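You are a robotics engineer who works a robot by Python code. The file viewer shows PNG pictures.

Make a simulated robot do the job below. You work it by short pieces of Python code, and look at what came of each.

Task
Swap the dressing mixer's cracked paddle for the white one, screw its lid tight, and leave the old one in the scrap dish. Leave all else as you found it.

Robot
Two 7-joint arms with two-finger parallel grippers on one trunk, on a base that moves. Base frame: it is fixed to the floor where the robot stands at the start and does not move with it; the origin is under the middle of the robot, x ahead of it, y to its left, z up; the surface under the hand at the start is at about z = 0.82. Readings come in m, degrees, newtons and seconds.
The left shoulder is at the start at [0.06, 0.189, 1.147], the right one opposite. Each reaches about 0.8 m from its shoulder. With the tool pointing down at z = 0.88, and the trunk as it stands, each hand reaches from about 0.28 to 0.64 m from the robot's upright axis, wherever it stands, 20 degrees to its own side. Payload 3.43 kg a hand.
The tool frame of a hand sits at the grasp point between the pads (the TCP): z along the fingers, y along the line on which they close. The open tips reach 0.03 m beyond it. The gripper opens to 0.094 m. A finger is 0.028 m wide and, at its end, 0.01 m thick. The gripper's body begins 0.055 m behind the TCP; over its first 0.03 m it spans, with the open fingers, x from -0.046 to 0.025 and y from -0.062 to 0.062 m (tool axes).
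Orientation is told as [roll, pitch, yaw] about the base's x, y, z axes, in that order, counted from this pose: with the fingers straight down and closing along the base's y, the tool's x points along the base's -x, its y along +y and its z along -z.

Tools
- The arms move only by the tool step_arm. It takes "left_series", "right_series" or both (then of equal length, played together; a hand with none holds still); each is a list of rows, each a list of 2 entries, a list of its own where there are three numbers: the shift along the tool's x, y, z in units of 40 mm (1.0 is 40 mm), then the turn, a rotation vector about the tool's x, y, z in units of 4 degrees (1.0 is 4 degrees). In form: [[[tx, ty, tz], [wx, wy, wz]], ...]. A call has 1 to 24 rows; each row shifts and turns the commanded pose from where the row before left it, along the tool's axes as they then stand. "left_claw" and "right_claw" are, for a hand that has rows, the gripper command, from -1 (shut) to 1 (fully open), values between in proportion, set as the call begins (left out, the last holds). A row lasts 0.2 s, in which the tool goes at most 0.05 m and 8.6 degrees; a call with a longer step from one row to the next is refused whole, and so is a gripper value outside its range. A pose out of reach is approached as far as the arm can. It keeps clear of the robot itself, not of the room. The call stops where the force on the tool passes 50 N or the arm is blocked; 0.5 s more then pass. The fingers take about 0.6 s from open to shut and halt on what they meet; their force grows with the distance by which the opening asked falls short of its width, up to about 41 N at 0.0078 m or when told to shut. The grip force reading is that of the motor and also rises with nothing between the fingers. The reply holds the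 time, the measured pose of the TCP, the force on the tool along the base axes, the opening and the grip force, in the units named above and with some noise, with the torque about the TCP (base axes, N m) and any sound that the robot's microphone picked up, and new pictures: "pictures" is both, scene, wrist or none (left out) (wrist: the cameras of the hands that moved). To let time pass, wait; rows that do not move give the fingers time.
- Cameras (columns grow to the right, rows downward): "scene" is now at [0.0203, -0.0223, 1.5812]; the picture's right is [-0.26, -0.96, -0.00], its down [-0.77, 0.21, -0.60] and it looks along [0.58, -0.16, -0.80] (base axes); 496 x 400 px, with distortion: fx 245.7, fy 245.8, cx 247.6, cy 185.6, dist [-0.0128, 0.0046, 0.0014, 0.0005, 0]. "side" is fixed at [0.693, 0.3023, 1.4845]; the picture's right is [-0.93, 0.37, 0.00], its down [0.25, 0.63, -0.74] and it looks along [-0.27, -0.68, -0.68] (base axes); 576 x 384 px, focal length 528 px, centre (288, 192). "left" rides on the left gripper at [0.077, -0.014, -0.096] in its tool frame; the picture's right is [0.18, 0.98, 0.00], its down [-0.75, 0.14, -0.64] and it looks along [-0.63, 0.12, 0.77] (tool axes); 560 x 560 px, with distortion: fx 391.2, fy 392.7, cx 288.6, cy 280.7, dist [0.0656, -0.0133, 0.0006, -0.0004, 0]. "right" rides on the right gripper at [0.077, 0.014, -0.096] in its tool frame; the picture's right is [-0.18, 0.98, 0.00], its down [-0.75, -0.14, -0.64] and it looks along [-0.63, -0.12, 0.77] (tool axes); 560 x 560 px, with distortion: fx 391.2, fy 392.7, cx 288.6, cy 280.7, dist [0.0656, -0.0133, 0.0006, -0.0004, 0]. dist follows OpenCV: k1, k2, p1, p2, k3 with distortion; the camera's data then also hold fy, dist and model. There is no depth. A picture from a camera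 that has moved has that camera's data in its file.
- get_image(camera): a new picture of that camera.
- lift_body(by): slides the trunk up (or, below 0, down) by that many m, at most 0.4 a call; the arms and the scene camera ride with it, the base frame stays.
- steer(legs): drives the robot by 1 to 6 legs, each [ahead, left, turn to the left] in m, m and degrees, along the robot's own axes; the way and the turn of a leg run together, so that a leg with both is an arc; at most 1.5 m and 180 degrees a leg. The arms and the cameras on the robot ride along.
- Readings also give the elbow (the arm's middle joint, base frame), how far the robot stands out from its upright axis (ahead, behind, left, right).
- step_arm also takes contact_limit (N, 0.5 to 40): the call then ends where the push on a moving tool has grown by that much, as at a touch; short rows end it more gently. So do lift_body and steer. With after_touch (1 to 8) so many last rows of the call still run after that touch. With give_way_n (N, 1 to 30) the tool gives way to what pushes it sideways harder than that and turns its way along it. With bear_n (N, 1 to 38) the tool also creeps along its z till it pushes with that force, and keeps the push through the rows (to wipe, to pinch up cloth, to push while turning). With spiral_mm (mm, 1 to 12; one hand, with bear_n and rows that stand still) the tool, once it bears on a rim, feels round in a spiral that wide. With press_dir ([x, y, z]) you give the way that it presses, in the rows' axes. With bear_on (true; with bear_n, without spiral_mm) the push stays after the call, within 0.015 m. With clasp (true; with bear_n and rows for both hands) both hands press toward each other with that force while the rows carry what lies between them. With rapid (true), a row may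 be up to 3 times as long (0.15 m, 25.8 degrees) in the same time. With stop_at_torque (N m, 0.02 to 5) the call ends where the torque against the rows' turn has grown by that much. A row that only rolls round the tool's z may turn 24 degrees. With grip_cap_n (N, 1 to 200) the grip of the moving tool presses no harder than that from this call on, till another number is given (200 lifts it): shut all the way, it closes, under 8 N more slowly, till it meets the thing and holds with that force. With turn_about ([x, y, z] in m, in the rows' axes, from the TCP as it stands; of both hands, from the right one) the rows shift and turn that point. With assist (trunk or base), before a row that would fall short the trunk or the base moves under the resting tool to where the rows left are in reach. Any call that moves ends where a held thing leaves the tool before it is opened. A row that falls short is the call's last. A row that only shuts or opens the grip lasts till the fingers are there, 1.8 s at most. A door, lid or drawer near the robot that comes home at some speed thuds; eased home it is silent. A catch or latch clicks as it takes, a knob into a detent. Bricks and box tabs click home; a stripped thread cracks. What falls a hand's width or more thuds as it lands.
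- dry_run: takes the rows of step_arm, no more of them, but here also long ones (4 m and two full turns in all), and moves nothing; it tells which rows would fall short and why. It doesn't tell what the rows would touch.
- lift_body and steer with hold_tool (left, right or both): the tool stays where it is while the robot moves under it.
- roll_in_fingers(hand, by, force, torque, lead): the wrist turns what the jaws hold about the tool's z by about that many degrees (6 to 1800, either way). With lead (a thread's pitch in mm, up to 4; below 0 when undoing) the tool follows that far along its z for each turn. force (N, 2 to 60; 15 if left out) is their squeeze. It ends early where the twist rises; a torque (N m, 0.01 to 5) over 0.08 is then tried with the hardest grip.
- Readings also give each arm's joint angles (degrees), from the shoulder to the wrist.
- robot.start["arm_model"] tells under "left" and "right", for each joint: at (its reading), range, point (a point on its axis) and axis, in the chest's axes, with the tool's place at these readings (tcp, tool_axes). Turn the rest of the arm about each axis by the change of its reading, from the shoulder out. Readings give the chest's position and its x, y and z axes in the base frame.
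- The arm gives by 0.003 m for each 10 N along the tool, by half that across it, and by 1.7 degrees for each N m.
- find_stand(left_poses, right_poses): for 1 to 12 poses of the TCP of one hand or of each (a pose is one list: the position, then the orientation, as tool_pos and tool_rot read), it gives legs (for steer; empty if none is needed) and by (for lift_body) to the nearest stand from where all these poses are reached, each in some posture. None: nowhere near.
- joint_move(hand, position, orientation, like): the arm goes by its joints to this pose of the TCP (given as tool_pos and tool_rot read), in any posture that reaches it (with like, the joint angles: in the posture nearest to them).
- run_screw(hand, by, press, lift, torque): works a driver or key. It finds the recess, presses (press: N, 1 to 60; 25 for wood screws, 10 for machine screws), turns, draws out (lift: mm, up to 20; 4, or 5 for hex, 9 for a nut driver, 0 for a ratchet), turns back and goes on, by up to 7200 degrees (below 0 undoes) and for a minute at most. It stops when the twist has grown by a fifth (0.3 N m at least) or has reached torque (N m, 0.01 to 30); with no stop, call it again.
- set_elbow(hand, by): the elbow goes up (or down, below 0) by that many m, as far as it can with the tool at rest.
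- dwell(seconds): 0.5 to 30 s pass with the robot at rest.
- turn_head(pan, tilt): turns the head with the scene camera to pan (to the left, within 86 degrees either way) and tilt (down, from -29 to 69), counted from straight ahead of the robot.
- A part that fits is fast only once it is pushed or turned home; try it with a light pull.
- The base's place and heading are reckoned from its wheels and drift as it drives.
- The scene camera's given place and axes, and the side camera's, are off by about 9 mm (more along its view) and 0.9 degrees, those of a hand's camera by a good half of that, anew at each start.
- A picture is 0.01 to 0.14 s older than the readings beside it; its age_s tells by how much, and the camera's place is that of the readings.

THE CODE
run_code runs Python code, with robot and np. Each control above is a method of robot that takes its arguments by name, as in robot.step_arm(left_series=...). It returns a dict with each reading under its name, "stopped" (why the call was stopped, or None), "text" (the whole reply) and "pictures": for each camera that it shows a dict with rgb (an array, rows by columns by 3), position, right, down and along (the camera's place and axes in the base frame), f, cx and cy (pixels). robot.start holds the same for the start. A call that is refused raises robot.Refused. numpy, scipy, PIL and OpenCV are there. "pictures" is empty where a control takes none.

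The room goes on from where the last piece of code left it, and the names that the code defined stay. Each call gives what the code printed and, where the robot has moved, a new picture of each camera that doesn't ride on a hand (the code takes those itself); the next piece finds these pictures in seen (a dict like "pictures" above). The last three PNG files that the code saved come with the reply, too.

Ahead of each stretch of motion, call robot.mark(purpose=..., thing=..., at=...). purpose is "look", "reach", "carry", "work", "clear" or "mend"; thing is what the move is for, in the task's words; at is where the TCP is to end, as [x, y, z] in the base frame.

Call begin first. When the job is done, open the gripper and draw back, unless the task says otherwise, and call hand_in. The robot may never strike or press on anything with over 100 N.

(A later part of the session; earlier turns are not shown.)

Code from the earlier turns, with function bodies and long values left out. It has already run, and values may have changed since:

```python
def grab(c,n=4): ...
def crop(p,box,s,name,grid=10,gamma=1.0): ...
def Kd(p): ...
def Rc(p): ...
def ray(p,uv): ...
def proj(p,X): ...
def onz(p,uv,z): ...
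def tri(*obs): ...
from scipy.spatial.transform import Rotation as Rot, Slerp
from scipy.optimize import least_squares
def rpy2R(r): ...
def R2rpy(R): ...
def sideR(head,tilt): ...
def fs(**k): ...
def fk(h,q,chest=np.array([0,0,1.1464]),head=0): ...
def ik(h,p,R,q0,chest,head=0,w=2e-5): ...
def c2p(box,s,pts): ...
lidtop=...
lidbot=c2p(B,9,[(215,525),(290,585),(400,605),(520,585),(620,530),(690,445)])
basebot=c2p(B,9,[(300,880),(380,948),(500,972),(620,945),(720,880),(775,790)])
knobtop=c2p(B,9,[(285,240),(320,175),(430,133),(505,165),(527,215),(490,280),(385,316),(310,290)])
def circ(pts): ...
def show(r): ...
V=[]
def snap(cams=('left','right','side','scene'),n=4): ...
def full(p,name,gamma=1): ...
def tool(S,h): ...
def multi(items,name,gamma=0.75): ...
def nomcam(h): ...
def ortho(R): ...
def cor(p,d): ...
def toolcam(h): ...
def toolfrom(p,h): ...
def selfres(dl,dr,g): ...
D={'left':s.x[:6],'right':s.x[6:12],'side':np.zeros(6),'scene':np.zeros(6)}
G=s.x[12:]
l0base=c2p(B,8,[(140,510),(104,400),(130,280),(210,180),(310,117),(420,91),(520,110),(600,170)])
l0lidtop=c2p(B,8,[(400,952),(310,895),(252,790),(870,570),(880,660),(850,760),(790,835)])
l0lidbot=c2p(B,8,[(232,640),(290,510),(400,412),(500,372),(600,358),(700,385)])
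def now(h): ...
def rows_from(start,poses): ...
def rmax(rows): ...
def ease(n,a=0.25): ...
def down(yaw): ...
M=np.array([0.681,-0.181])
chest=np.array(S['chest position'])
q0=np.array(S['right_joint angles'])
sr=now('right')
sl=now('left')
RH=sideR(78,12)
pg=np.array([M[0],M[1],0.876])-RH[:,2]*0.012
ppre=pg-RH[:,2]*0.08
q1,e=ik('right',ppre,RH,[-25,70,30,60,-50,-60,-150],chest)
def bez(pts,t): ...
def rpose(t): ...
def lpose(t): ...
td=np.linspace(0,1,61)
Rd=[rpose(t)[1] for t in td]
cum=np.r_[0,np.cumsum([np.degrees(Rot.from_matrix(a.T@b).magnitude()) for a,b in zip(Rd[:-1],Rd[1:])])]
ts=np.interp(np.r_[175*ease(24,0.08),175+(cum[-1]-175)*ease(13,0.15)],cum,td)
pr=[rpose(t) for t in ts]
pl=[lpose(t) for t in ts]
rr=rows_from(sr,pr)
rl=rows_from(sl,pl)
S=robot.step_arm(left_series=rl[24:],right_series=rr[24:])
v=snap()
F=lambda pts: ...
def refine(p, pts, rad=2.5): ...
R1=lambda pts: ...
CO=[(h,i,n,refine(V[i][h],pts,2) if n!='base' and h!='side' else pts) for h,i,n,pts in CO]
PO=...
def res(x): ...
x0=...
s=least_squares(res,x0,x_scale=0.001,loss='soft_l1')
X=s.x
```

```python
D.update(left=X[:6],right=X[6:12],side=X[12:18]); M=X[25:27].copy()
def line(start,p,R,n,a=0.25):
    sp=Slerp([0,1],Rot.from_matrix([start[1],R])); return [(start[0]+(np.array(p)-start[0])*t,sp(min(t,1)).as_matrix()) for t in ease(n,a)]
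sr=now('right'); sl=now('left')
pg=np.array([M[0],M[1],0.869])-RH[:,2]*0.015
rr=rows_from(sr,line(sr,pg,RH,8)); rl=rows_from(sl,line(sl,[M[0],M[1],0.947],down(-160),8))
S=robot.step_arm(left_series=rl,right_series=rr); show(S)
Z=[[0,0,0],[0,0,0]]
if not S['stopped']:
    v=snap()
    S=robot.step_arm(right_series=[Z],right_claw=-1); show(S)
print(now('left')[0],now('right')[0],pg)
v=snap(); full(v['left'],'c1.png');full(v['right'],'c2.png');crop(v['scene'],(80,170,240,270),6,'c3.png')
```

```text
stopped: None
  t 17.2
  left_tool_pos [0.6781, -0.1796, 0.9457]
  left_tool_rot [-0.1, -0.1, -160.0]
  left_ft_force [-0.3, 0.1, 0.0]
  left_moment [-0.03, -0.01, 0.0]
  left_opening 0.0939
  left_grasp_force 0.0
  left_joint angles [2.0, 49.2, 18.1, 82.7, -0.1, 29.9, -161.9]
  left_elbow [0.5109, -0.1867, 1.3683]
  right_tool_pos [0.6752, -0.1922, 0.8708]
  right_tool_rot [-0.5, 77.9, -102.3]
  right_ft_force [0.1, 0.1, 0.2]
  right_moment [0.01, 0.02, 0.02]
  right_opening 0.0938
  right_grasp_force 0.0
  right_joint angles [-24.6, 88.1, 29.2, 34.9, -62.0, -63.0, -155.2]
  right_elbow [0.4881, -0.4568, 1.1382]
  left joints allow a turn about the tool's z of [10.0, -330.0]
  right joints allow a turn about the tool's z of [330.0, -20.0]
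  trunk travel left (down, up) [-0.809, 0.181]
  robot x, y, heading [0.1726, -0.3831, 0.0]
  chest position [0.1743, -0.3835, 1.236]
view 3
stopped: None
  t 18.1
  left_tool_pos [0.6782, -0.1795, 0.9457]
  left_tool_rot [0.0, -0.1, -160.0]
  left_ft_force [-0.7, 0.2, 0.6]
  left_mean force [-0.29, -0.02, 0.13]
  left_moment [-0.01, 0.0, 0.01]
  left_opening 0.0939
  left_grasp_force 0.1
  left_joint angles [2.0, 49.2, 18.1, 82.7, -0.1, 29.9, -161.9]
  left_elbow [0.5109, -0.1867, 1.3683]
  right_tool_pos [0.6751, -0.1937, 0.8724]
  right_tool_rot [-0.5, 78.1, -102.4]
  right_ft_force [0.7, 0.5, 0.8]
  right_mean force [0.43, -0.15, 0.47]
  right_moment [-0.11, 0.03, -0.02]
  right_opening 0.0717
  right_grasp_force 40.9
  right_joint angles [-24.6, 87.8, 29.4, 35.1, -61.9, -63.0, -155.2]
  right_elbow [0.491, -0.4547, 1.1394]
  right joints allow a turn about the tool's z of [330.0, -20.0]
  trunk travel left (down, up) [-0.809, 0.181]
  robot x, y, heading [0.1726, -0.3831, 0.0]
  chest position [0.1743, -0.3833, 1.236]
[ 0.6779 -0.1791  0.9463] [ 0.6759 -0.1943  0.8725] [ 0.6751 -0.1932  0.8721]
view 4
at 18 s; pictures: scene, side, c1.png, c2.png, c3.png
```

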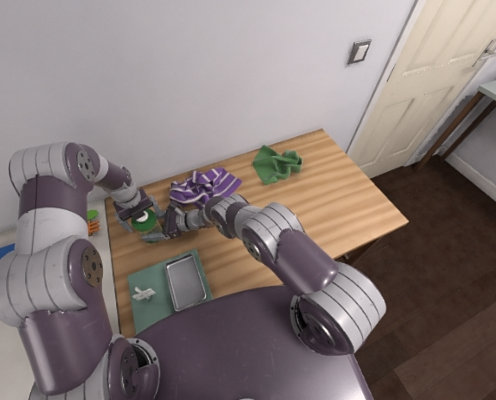

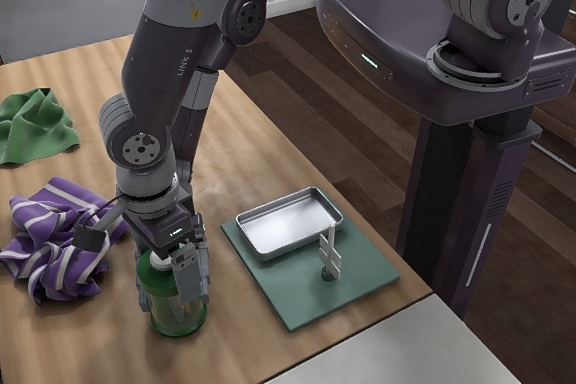

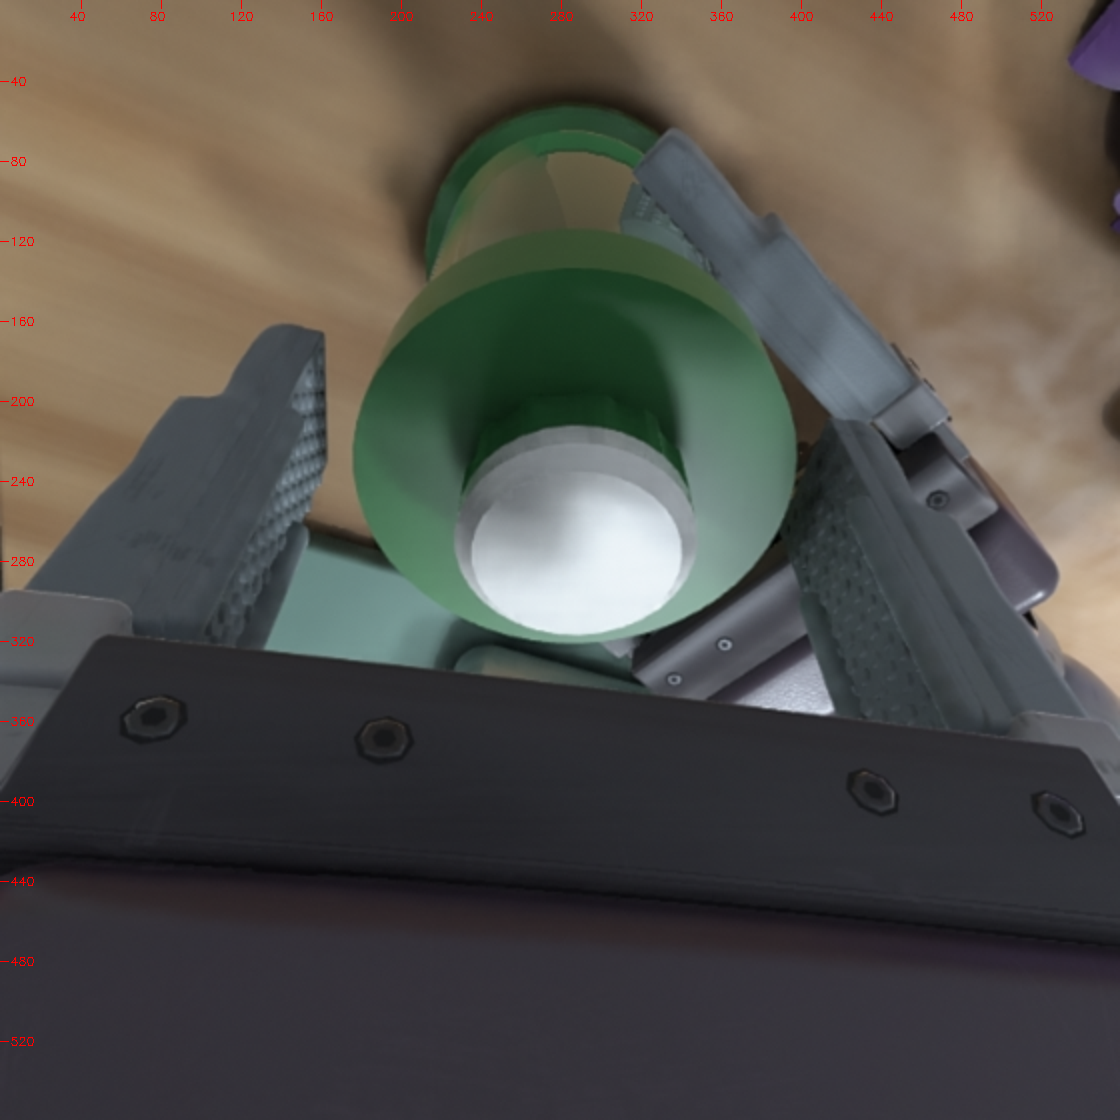

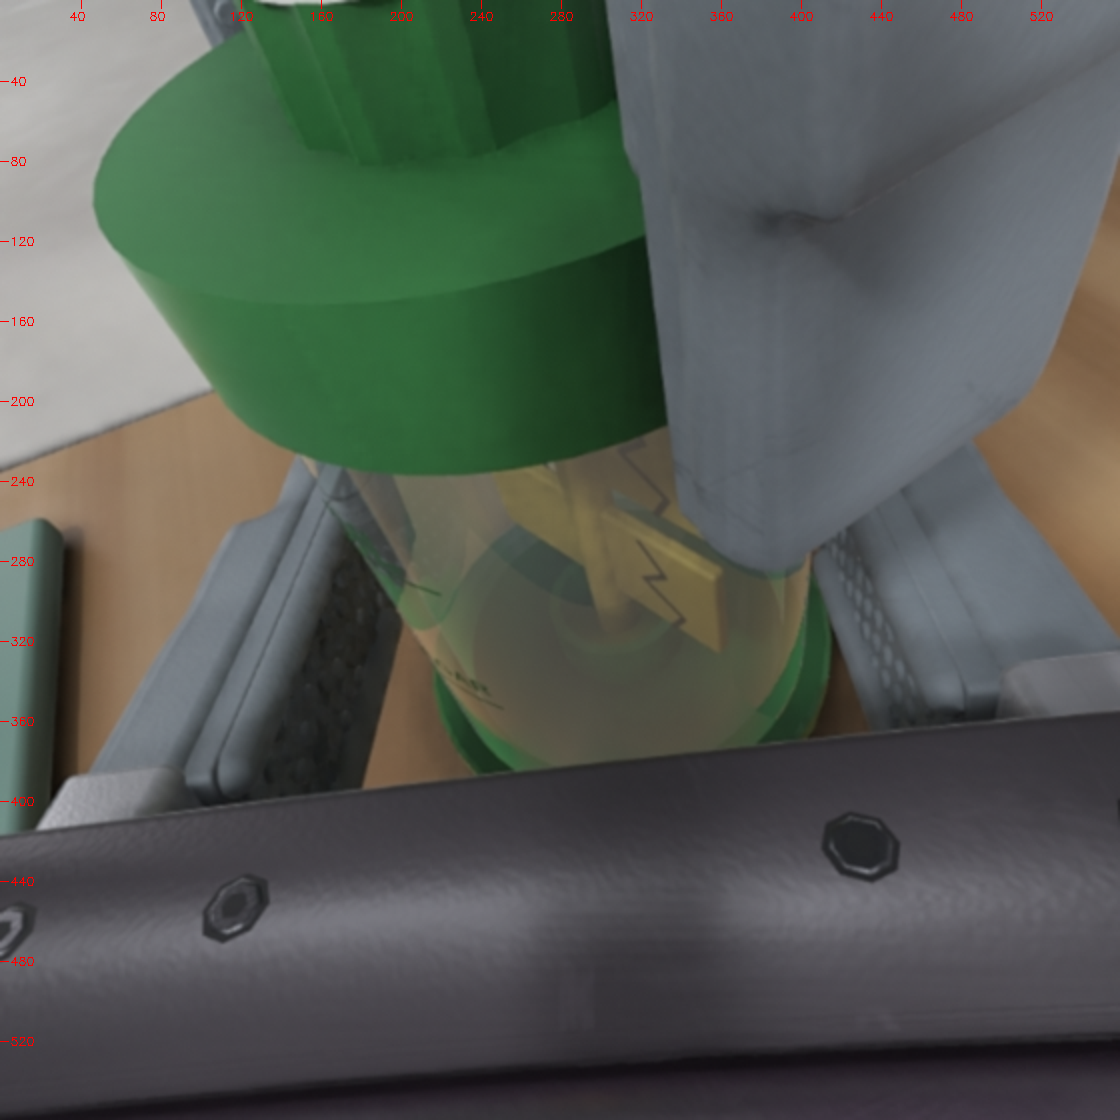

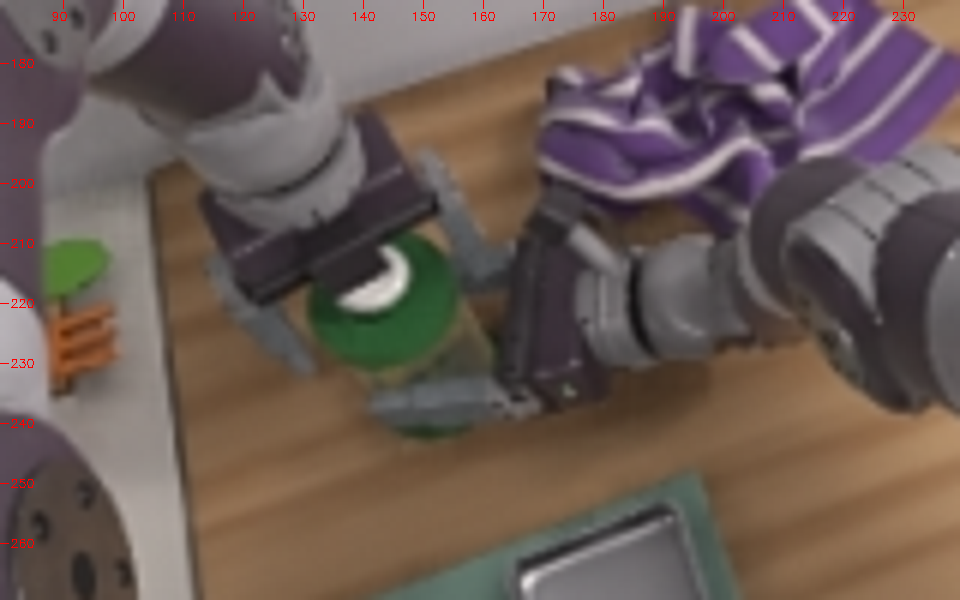

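```python
l4=refine(V[4]['left'],F([(353,450),(375,370),(440,303),(510,274),(580,268),(660,283),(740,337),(790,420),(785,520),(740,580),(660,628),(490,628),(410,578),(368,520)]),3)
r4t=refine(V[4]['right'],F([(200,58),(130,120),(94,195),(118,250),(200,290),(330,303),(480,288),(620,245)]),3)
r4b=refine(V[4]['right'],F([(240,420),(300,455),(420,474),(540,463),(650,432)]),3)
for h,pts,z in (('left',l4,0.9328),('right',r4t,0.9328),('right',r4b,0.915)):
    c=cor(V[4][h],D[h]); print(h,circ([onz(c,uv,z) for uv in pts]))
print(now('left'))
```

```text
left (array([ 0.6771, -0.1794]), np.float64(0.03931515549605865))
right (array([ 0.679 , -0.1804]), np.float64(0.03890985654559477))
right (array([ 0.6788, -0.1806]), np.float64(0.03855437938353358))
(array([ 0.6779, -0.1791,  0.9463]), array([[ 0.9398,  0.3417,  0.0001],
       [ 0.3417, -0.9398,  0.0022],
       [ 0.0008, -0.002 , -1.    ]]))
at 18 s; pictures: none, as the robot has not moved
```

```python
robot.mark(purpose='work',thing="dressing mixer's lid",at=[0.678,-0.179,0.951])
S=robot.step_arm(left_series=[Z],left_claw=-1); show(S)
v=snap(); zt0=now('left'); print(zt0[0])
def rollrows(total,n,a=0.15,dz=0):
    d=np.diff(np.r_[0,ease(n,a)]); return [[[0,0,dz*k/0.04],[0,0,total*k/4]] for k in d]
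S=robot.step_arm(left_series=rollrows(-322,20),bear_n=3,press_dir=[0,0,-1]); print(S['text'])
print(now('left')[0],now('right')[0])
v=snap(); full(v['left'],'c1.png');full(v['right'],'c2.png')
```

```text
stopped: None
  t 19.1
  left_tool_pos [0.6781, -0.1795, 0.9462]
  left_tool_rot [-0.1, 0.0, -160.0]
  left_ft_force [-3.3, 0.6, 0.6]
  left_mean force [-1.0, 0.29, 0.15]
  left_moment [-0.01, 0.02, -0.05]
  left_opening 0.0776
  left_grasp_force 41.5
  left_joint angles [2.0, 49.2, 18.1, 82.7, -0.2, 30.0, -161.8]
  left_elbow [0.5109, -0.1867, 1.3683]
  right_tool_pos [0.6751, -0.1937, 0.8724]
  right_tool_rot [-1.0, 78.1, -102.9]
  right_ft_force [3.2, 0.7, -0.2]
  right_mean force [0.85, 0.03, 1.02]
  right_moment [0.04, 0.01, 0.04]
  right_opening 0.0717
  right_grasp_force 41.2
  right_joint angles [-24.5, 87.9, 29.3, 35.1, -62.0, -63.0, -155.0]
  right_elbow [0.491, -0.4547, 1.1394]
  left joints allow a turn about the tool's z of [10.0, -330.0]
  trunk travel left (down, up) [-0.809, 0.181]
  robot x, y, heading [0.1726, -0.3831, 0.0]
  chest position [0.174, -0.3832, 1.236]
view 5
[ 0.6778 -0.1791  0.9468]
t: 23.5
left_tool_pos: [0.6777, -0.1781, 0.9487]
left_tool_rot: [0.0, 0.0, 162.0]
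left_ft_force: [-1.6, -0.5, -2.6]
left_moment: [0.07, 0.01, -0.08]
left_opening: 0.0775
left_grasp_force: 41.0
left_joint angles: [2.0, 47.2, 21.0, 81.0, -0.1, 30.6, 160.1]
left_elbow: [0.5059, -0.1873, 1.3702]
right_tool_pos: [0.6751, -0.1937, 0.8724]
right_tool_rot: [-1.0, 78.1, -102.7]
right_ft_force: [1.1, 0.4, 1.3]
right_moment: [-0.06, 0.05, 0.09]
right_opening: 0.0717
right_grasp_force: 41.6
right_joint angles: [-24.5, 87.9, 29.3, 35.1, -62.0, -63.1, -155.0]
right_elbow: [0.491, -0.4547, 1.1394]
left joints allow a turn about the tool's z of: [330.0, -10.0]
trunk travel left (down, up): [-0.809, 0.181]
robot x, y, heading: [0.1726, -0.3831, 0.0]
stands out: [0.61, 0.248, 0.261, 0.275]
chest position: [0.1743, -0.3833, 1.236]
chest axes: [[1.0, 0.0003, -0.0025], [-0.0003, 1.0, -0.0008], [0.0025, 0.0008, 1.0]]
head pan, tilt: [-15.3, 53.2]
[ 0.6778 -0.1785  0.9499] [ 0.6758 -0.1934  0.8733]
view 6
at 23 s; pictures: scene, side, c1.png, c2.png
```

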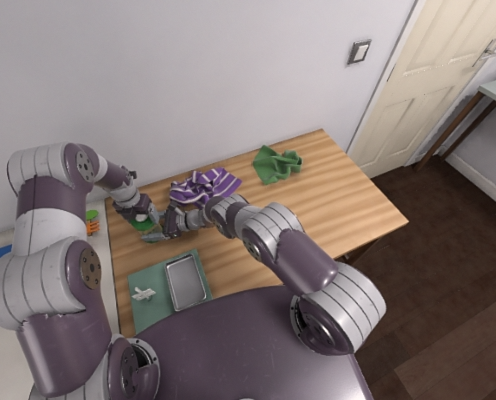

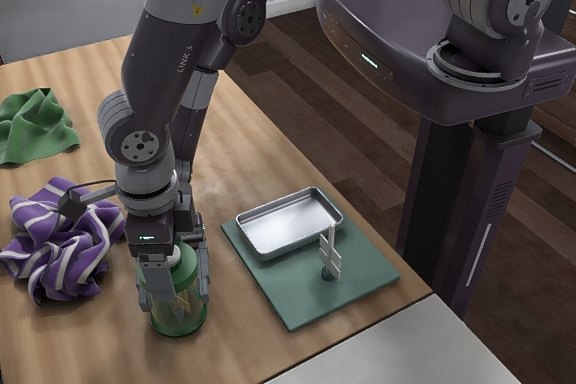

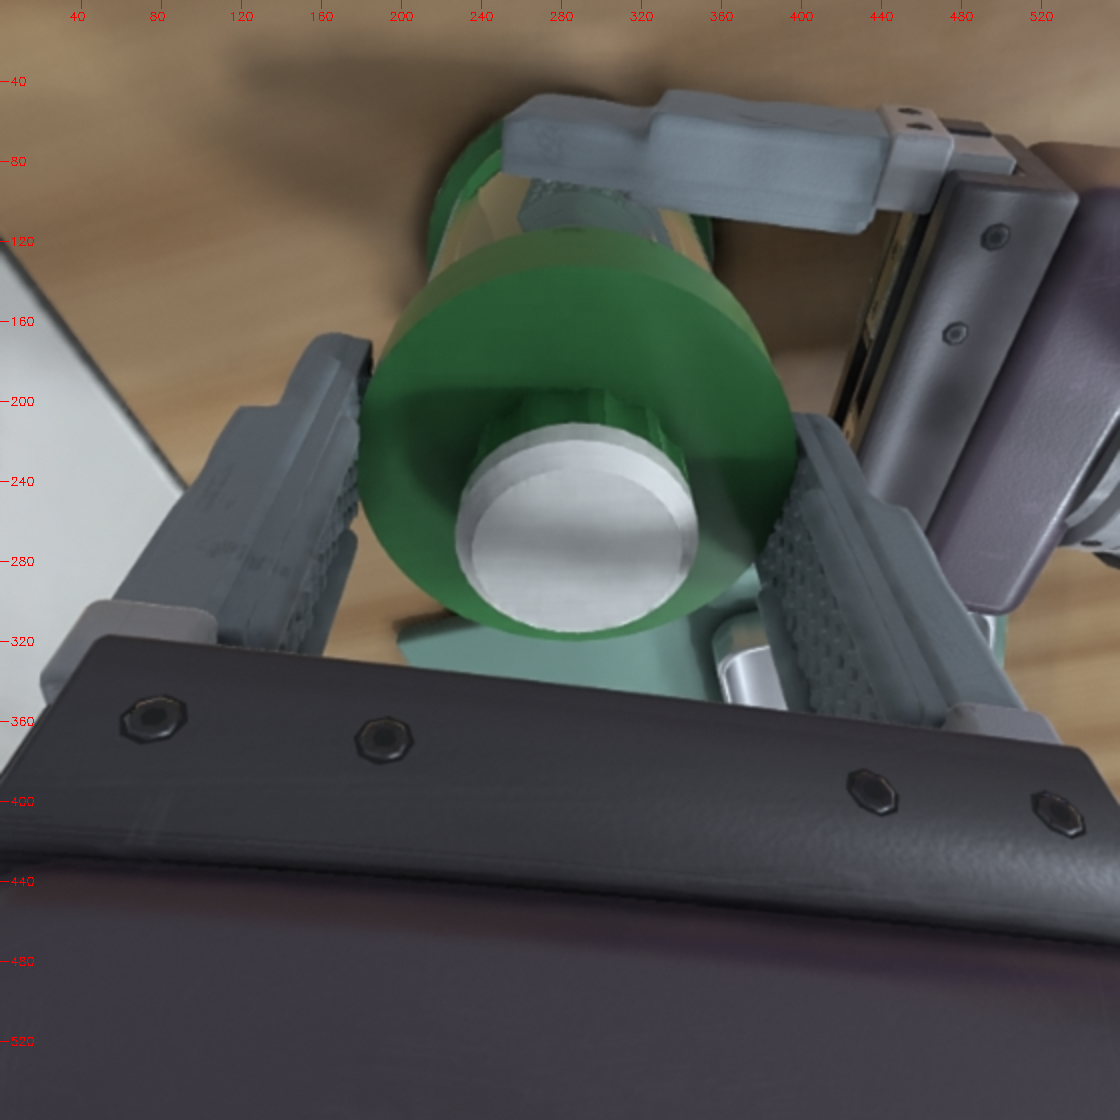

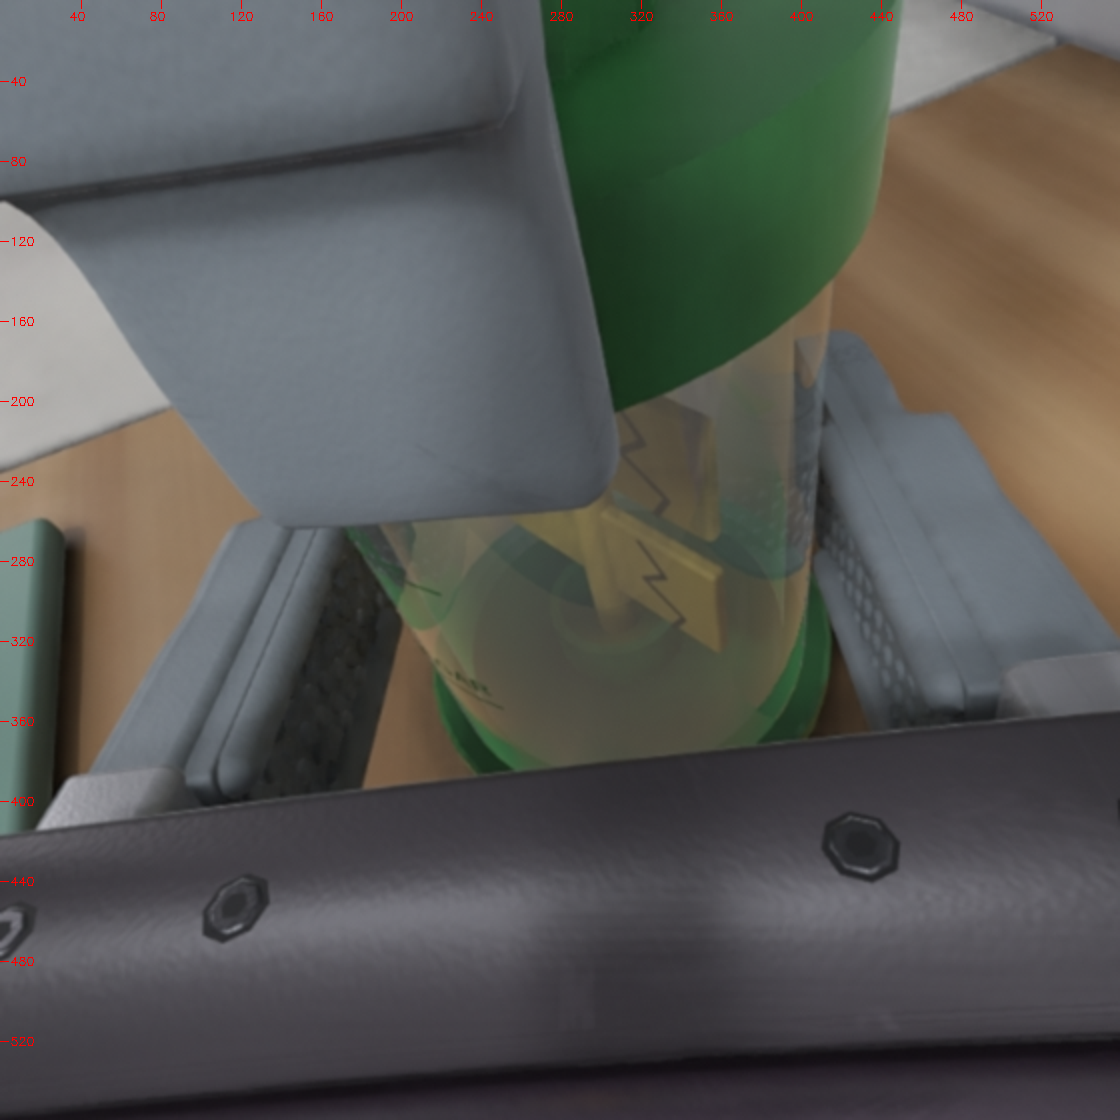

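```python
claw=lambda w:float(2*w/0.094-1)
def brief(S,hs=('left','right')):
    print('stopped:',S['stopped'],'t',S['t'])
    for h in hs: print(' ',h,*[(k,S.get(h+'_'+k)) for k in ('tool_pos','tool_rot','ft_force','mean force','moment','opening','grasp_force') if h+'_'+k in S])
    for k in S:
        if not k.startswith(('left_','right_','chest','trunk','robot x','stands','head','left joints','right joints')) and k not in('text','pictures','stopped','t'): print('  *',k,S[k])
S=robot.step_arm(left_series=[Z],left_claw=claw(0.088)); brief(S)
S=robot.step_arm(left_series=rollrows(250,12,0.1)); brief(S)
assert not S['stopped']
S=robot.step_arm(left_series=[Z],left_claw=-1); brief(S)
print(now('left')[0])
S=robot.step_arm(left_series=rollrows(-120,8),bear_n=3,press_dir=[0,0,-1]); brief(S)
print(now('left')[0],now('right')[0])
v=snap(); full(v['left'],'c1.png');full(v['right'],'c2.png')
```

```text
stopped: None t 24.0
  left ('tool_pos', [0.6792, -0.18, 0.9507]) ('tool_rot', [0.0, 0.0, 162.0]) ('ft_force', [0.5, 1.1, 0.0]) ('mean force', [-0.87, 0.0, -1.01]) ('moment', [-0.02, 0.0, 0.0]) ('opening', 0.0885) ('grasp_force', 0.1)
  right ('tool_pos', [0.6751, -0.1937, 0.8724]) ('tool_rot', [-0.6, 78.1, -102.4]) ('ft_force', [0.8, 0.9, 1.1]) ('mean force', [1.3, 0.24, 1.4]) ('moment', [-0.02, -0.04, 0.07]) ('opening', 0.0717) ('grasp_force', 40.8)
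stopped: None t 26.9
  left ('tool_pos', [0.6774, -0.1797, 0.9504]) ('tool_rot', [0.1, -0.1, -88.1]) ('ft_force', [-0.2, 1.0, 0.2]) ('moment', [-0.01, -0.01, 0.0]) ('opening', 0.0885) ('grasp_force', 0.1)
  right ('tool_pos', [0.675, -0.1937, 0.8724]) ('tool_rot', [-0.6, 78.1, -102.4]) ('ft_force', [1.0, 0.8, 0.4]) ('moment', [-0.11, -0.04, 0.01]) ('opening', 0.0717) ('grasp_force', 41.2)
stopped: None t 27.8
  left ('tool_pos', [0.6777, -0.1797, 0.9504]) ('tool_rot', [0.1, -0.1, -88.0]) ('ft_force', [0.9, -1.6, 0.2]) ('mean force', [-0.08, -0.21, 0.41]) ('moment', [-0.18, 0.02, -0.02]) ('opening', 0.0773) ('grasp_force', 40.2)
  right ('tool_pos', [0.675, -0.1937, 0.8724]) ('tool_rot', [-0.6, 78.1, -102.4]) ('ft_force', [0.2, 1.9, 0.3]) ('mean force', [0.24, 0.51, 0.95]) ('moment', [-0.02, 0.02, -0.01]) ('opening', 0.0717) ('grasp_force', 41.0)
[ 0.6783 -0.1797  0.9512]
stopped: None t 29.9
  left ('tool_pos', [0.6792, -0.1787, 0.9515]) ('tool_rot', [0.0, -0.1, 31.9]) ('ft_force', [0.6, -0.9, -1.4]) ('moment', [-0.02, -0.03, -0.07]) ('opening', 0.0773) ('grasp_force', 40.7)
  right ('tool_pos', [0.6749, -0.1935, 0.8724]) ('tool_rot', [-0.7, 78.1, -102.4]) ('ft_force', [-1.1, 0.6, 2.2]) ('moment', [-0.03, -0.04, 0.07]) ('opening', 0.0717) ('grasp_force', 41.6)
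[ 0.6785 -0.1773  0.9527] [ 0.6756 -0.1932  0.8732]
view 7
at 30 s; pictures: scene, side, c1.png, c2.png
```

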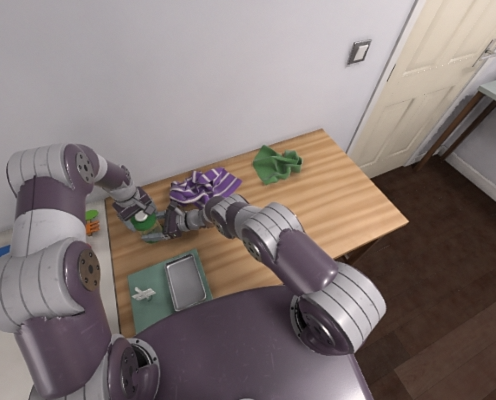

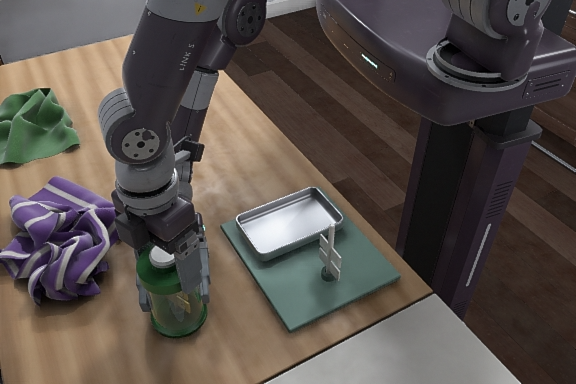

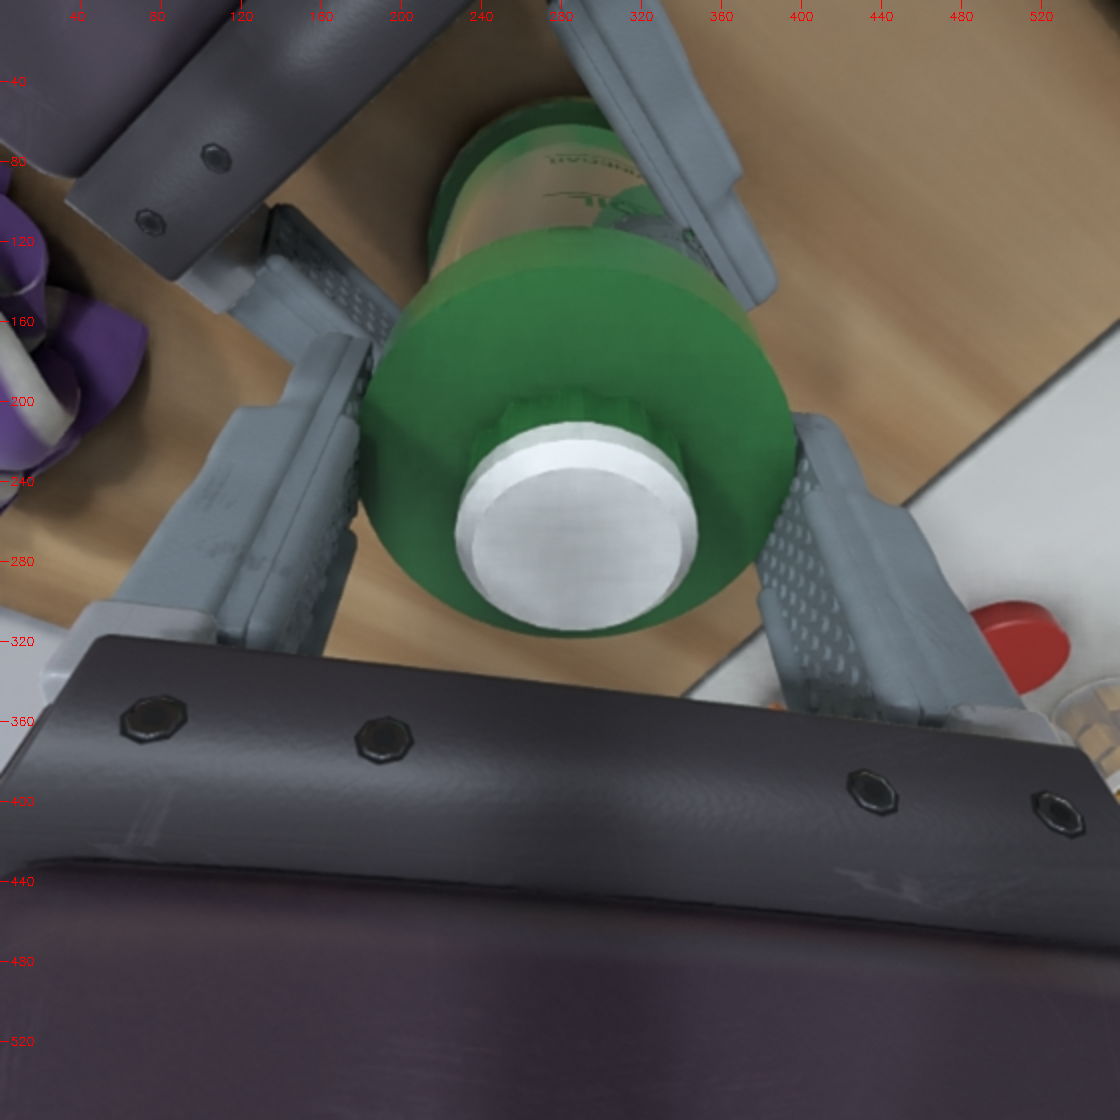

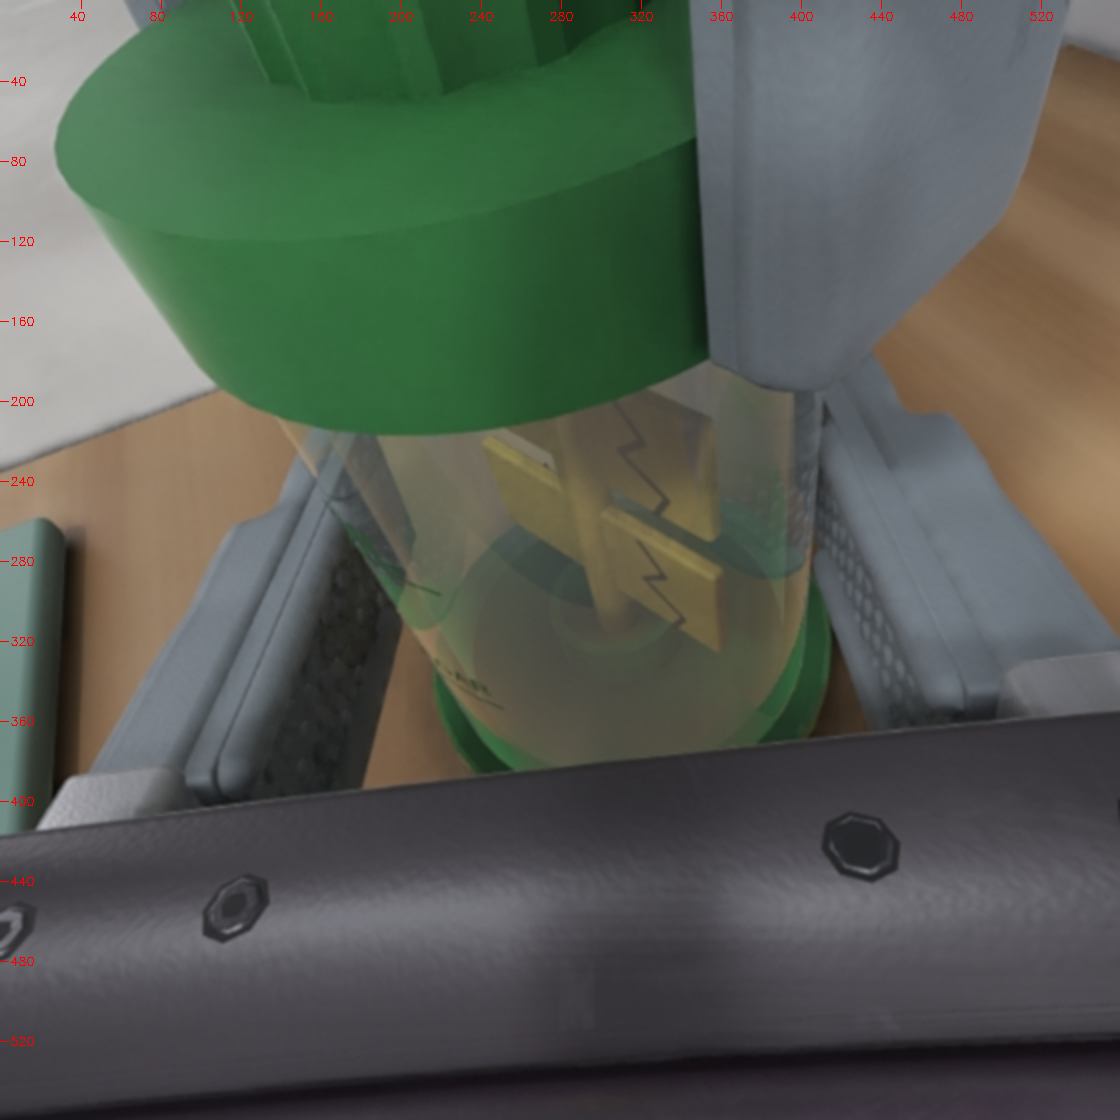

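```python
S=robot.step_arm(left_series=rollrows(-130,9),bear_n=3,press_dir=[0,0,-1]); brief(S)
print(now('left')[0],now('right')[0])
v=snap(); full(v['left'],'c1.png');full(v['right'],'c2.png')
```

```text
stopped: None t 32.1
  left ('tool_pos', [0.6788, -0.1798, 0.9541]) ('tool_rot', [0.1, 0.2, 162.2]) ('ft_force', [0.4, 0.1, 0.4]) ('moment', [0.02, -0.02, 0.02]) ('opening', 0.0773) ('grasp_force', 40.8)
  right ('tool_pos', [0.6751, -0.1937, 0.8724]) ('tool_rot', [-0.6, 78.1, -102.4]) ('ft_force', [0.0, 1.0, 2.0]) ('moment', [-0.1, 0.01, 0.03]) ('opening', 0.0717) ('grasp_force', 41.0)
[ 0.6773 -0.1806  0.9565] [ 0.6758 -0.1933  0.8732]
view 8
at 32 s; pictures: scene, side, c1.png, c2.png
```

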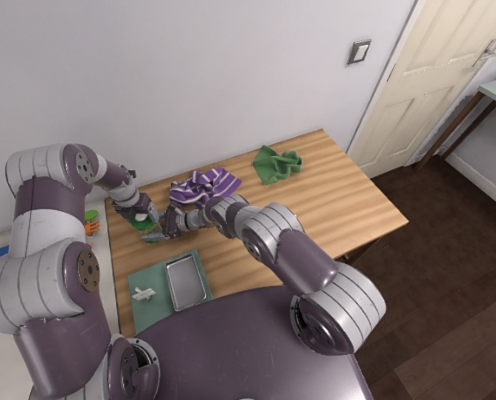

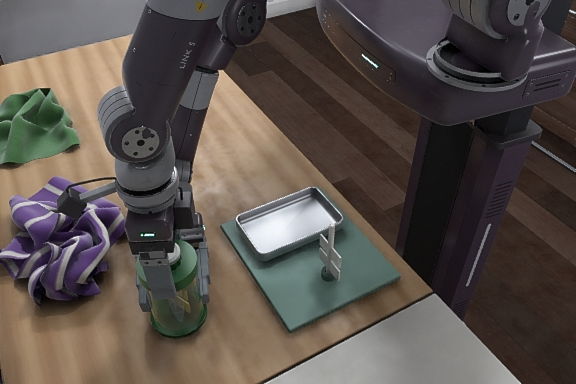

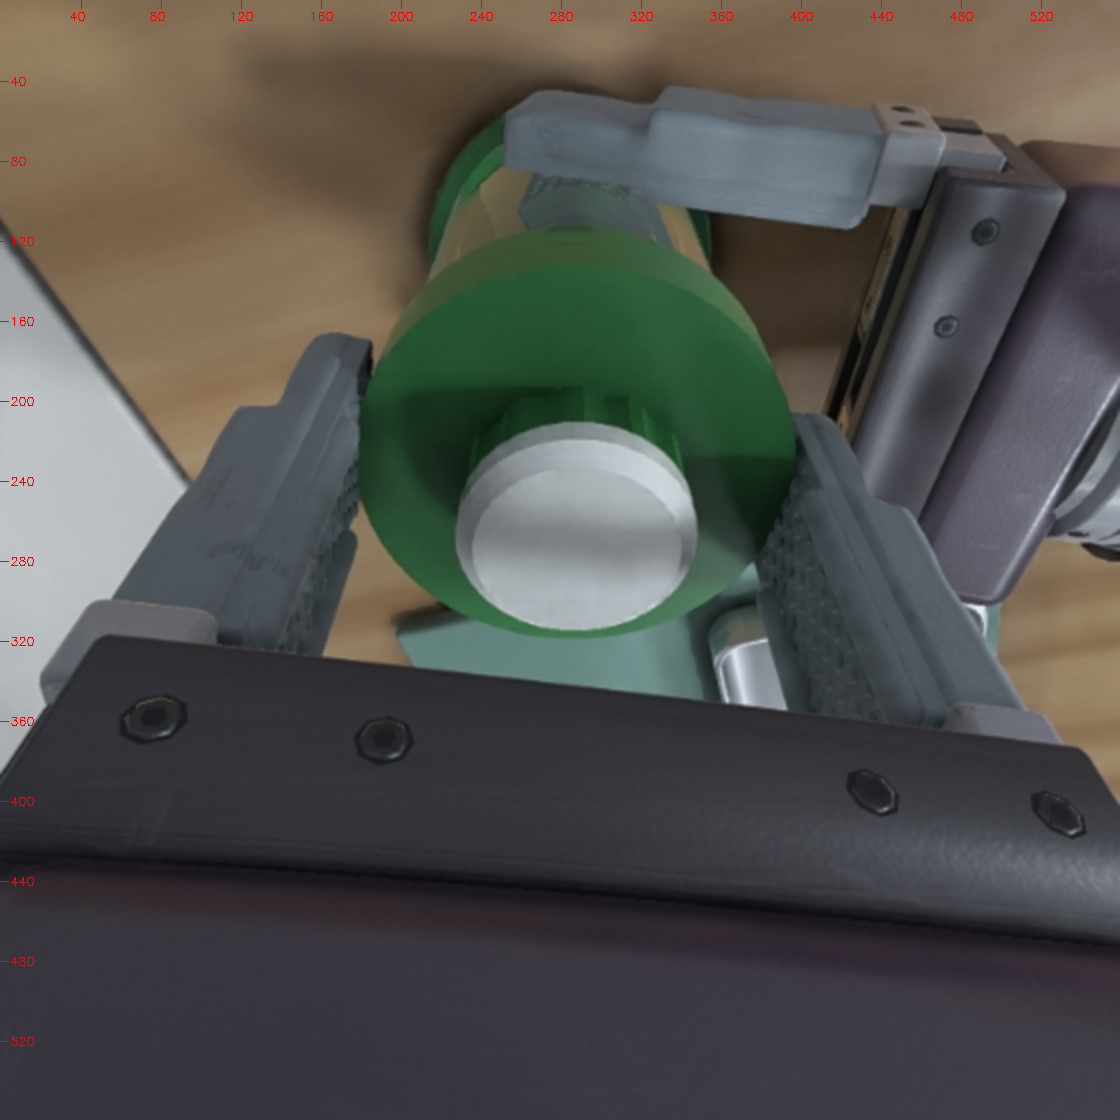

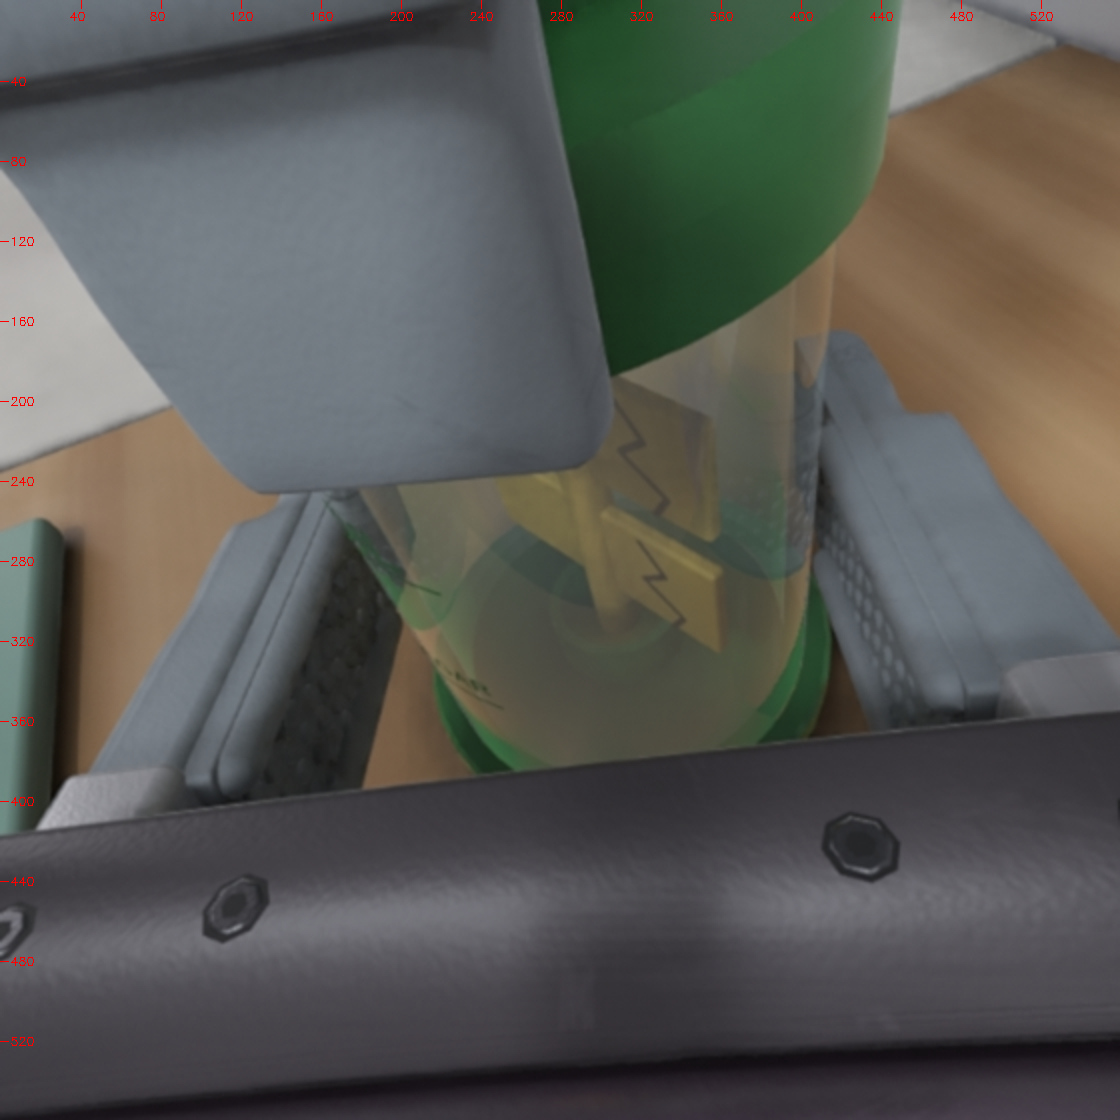

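```python
LP=np.array([0.555,0.025])
robot.mark(purpose='carry',thing="dressing mixer's lid",at=[LP[0],LP[1],0.854])
S=robot.step_arm(left_series=[[[0,0,-0.25],[0,0,0]]],contact_limit=5); brief(S)
if not S['stopped']:
    sl=now('left')
    S=robot.step_arm(left_series=rows_from(sl,line(sl,sl[0]+[0,0,0.04],sl[1],4))); brief(S)
v=snap(); full(v['left'],'c1.png');full(v['right'],'c2.png');crop(v['side'],(110,190,250,345),6,'c3.png')
```

```text
stopped: None t 32.9
  left ('tool_pos', [0.6781, -0.1783, 0.9638]) ('tool_rot', [0.0, 0.2, 162.0]) ('ft_force', [0.7, -0.5, -0.3]) ('moment', [-0.04, -0.01, -0.01]) ('opening', 0.0773) ('grasp_force', 41.0)
  right ('tool_pos', [0.6751, -0.1937, 0.8724]) ('tool_rot', [-0.6, 78.1, -102.4]) ('ft_force', [0.0, 0.5, 1.0]) ('moment', [-0.07, -0.03, -0.02]) ('opening', 0.0717) ('grasp_force', 41.5)
stopped: None t 34.0
  left ('tool_pos', [0.6773, -0.1797, 1.0049]) ('tool_rot', [0.0, 0.2, 162.0]) ('ft_force', [0.4, -0.5, -1.3]) ('moment', [-0.02, 0.0, 0.0]) ('opening', 0.0773) ('grasp_force', 41.4)
  right ('tool_pos', [0.6751, -0.1937, 0.8724]) ('tool_rot', [-0.6, 78.1, -102.4]) ('ft_force', [0.9, 0.5, 1.1]) ('moment', [-0.06, 0.01, 0.01]) ('opening', 0.0717) ('grasp_force', 41.3)
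view 9
at 34 s; pictures: scene, side, c1.png, c2.png, c3.png
```

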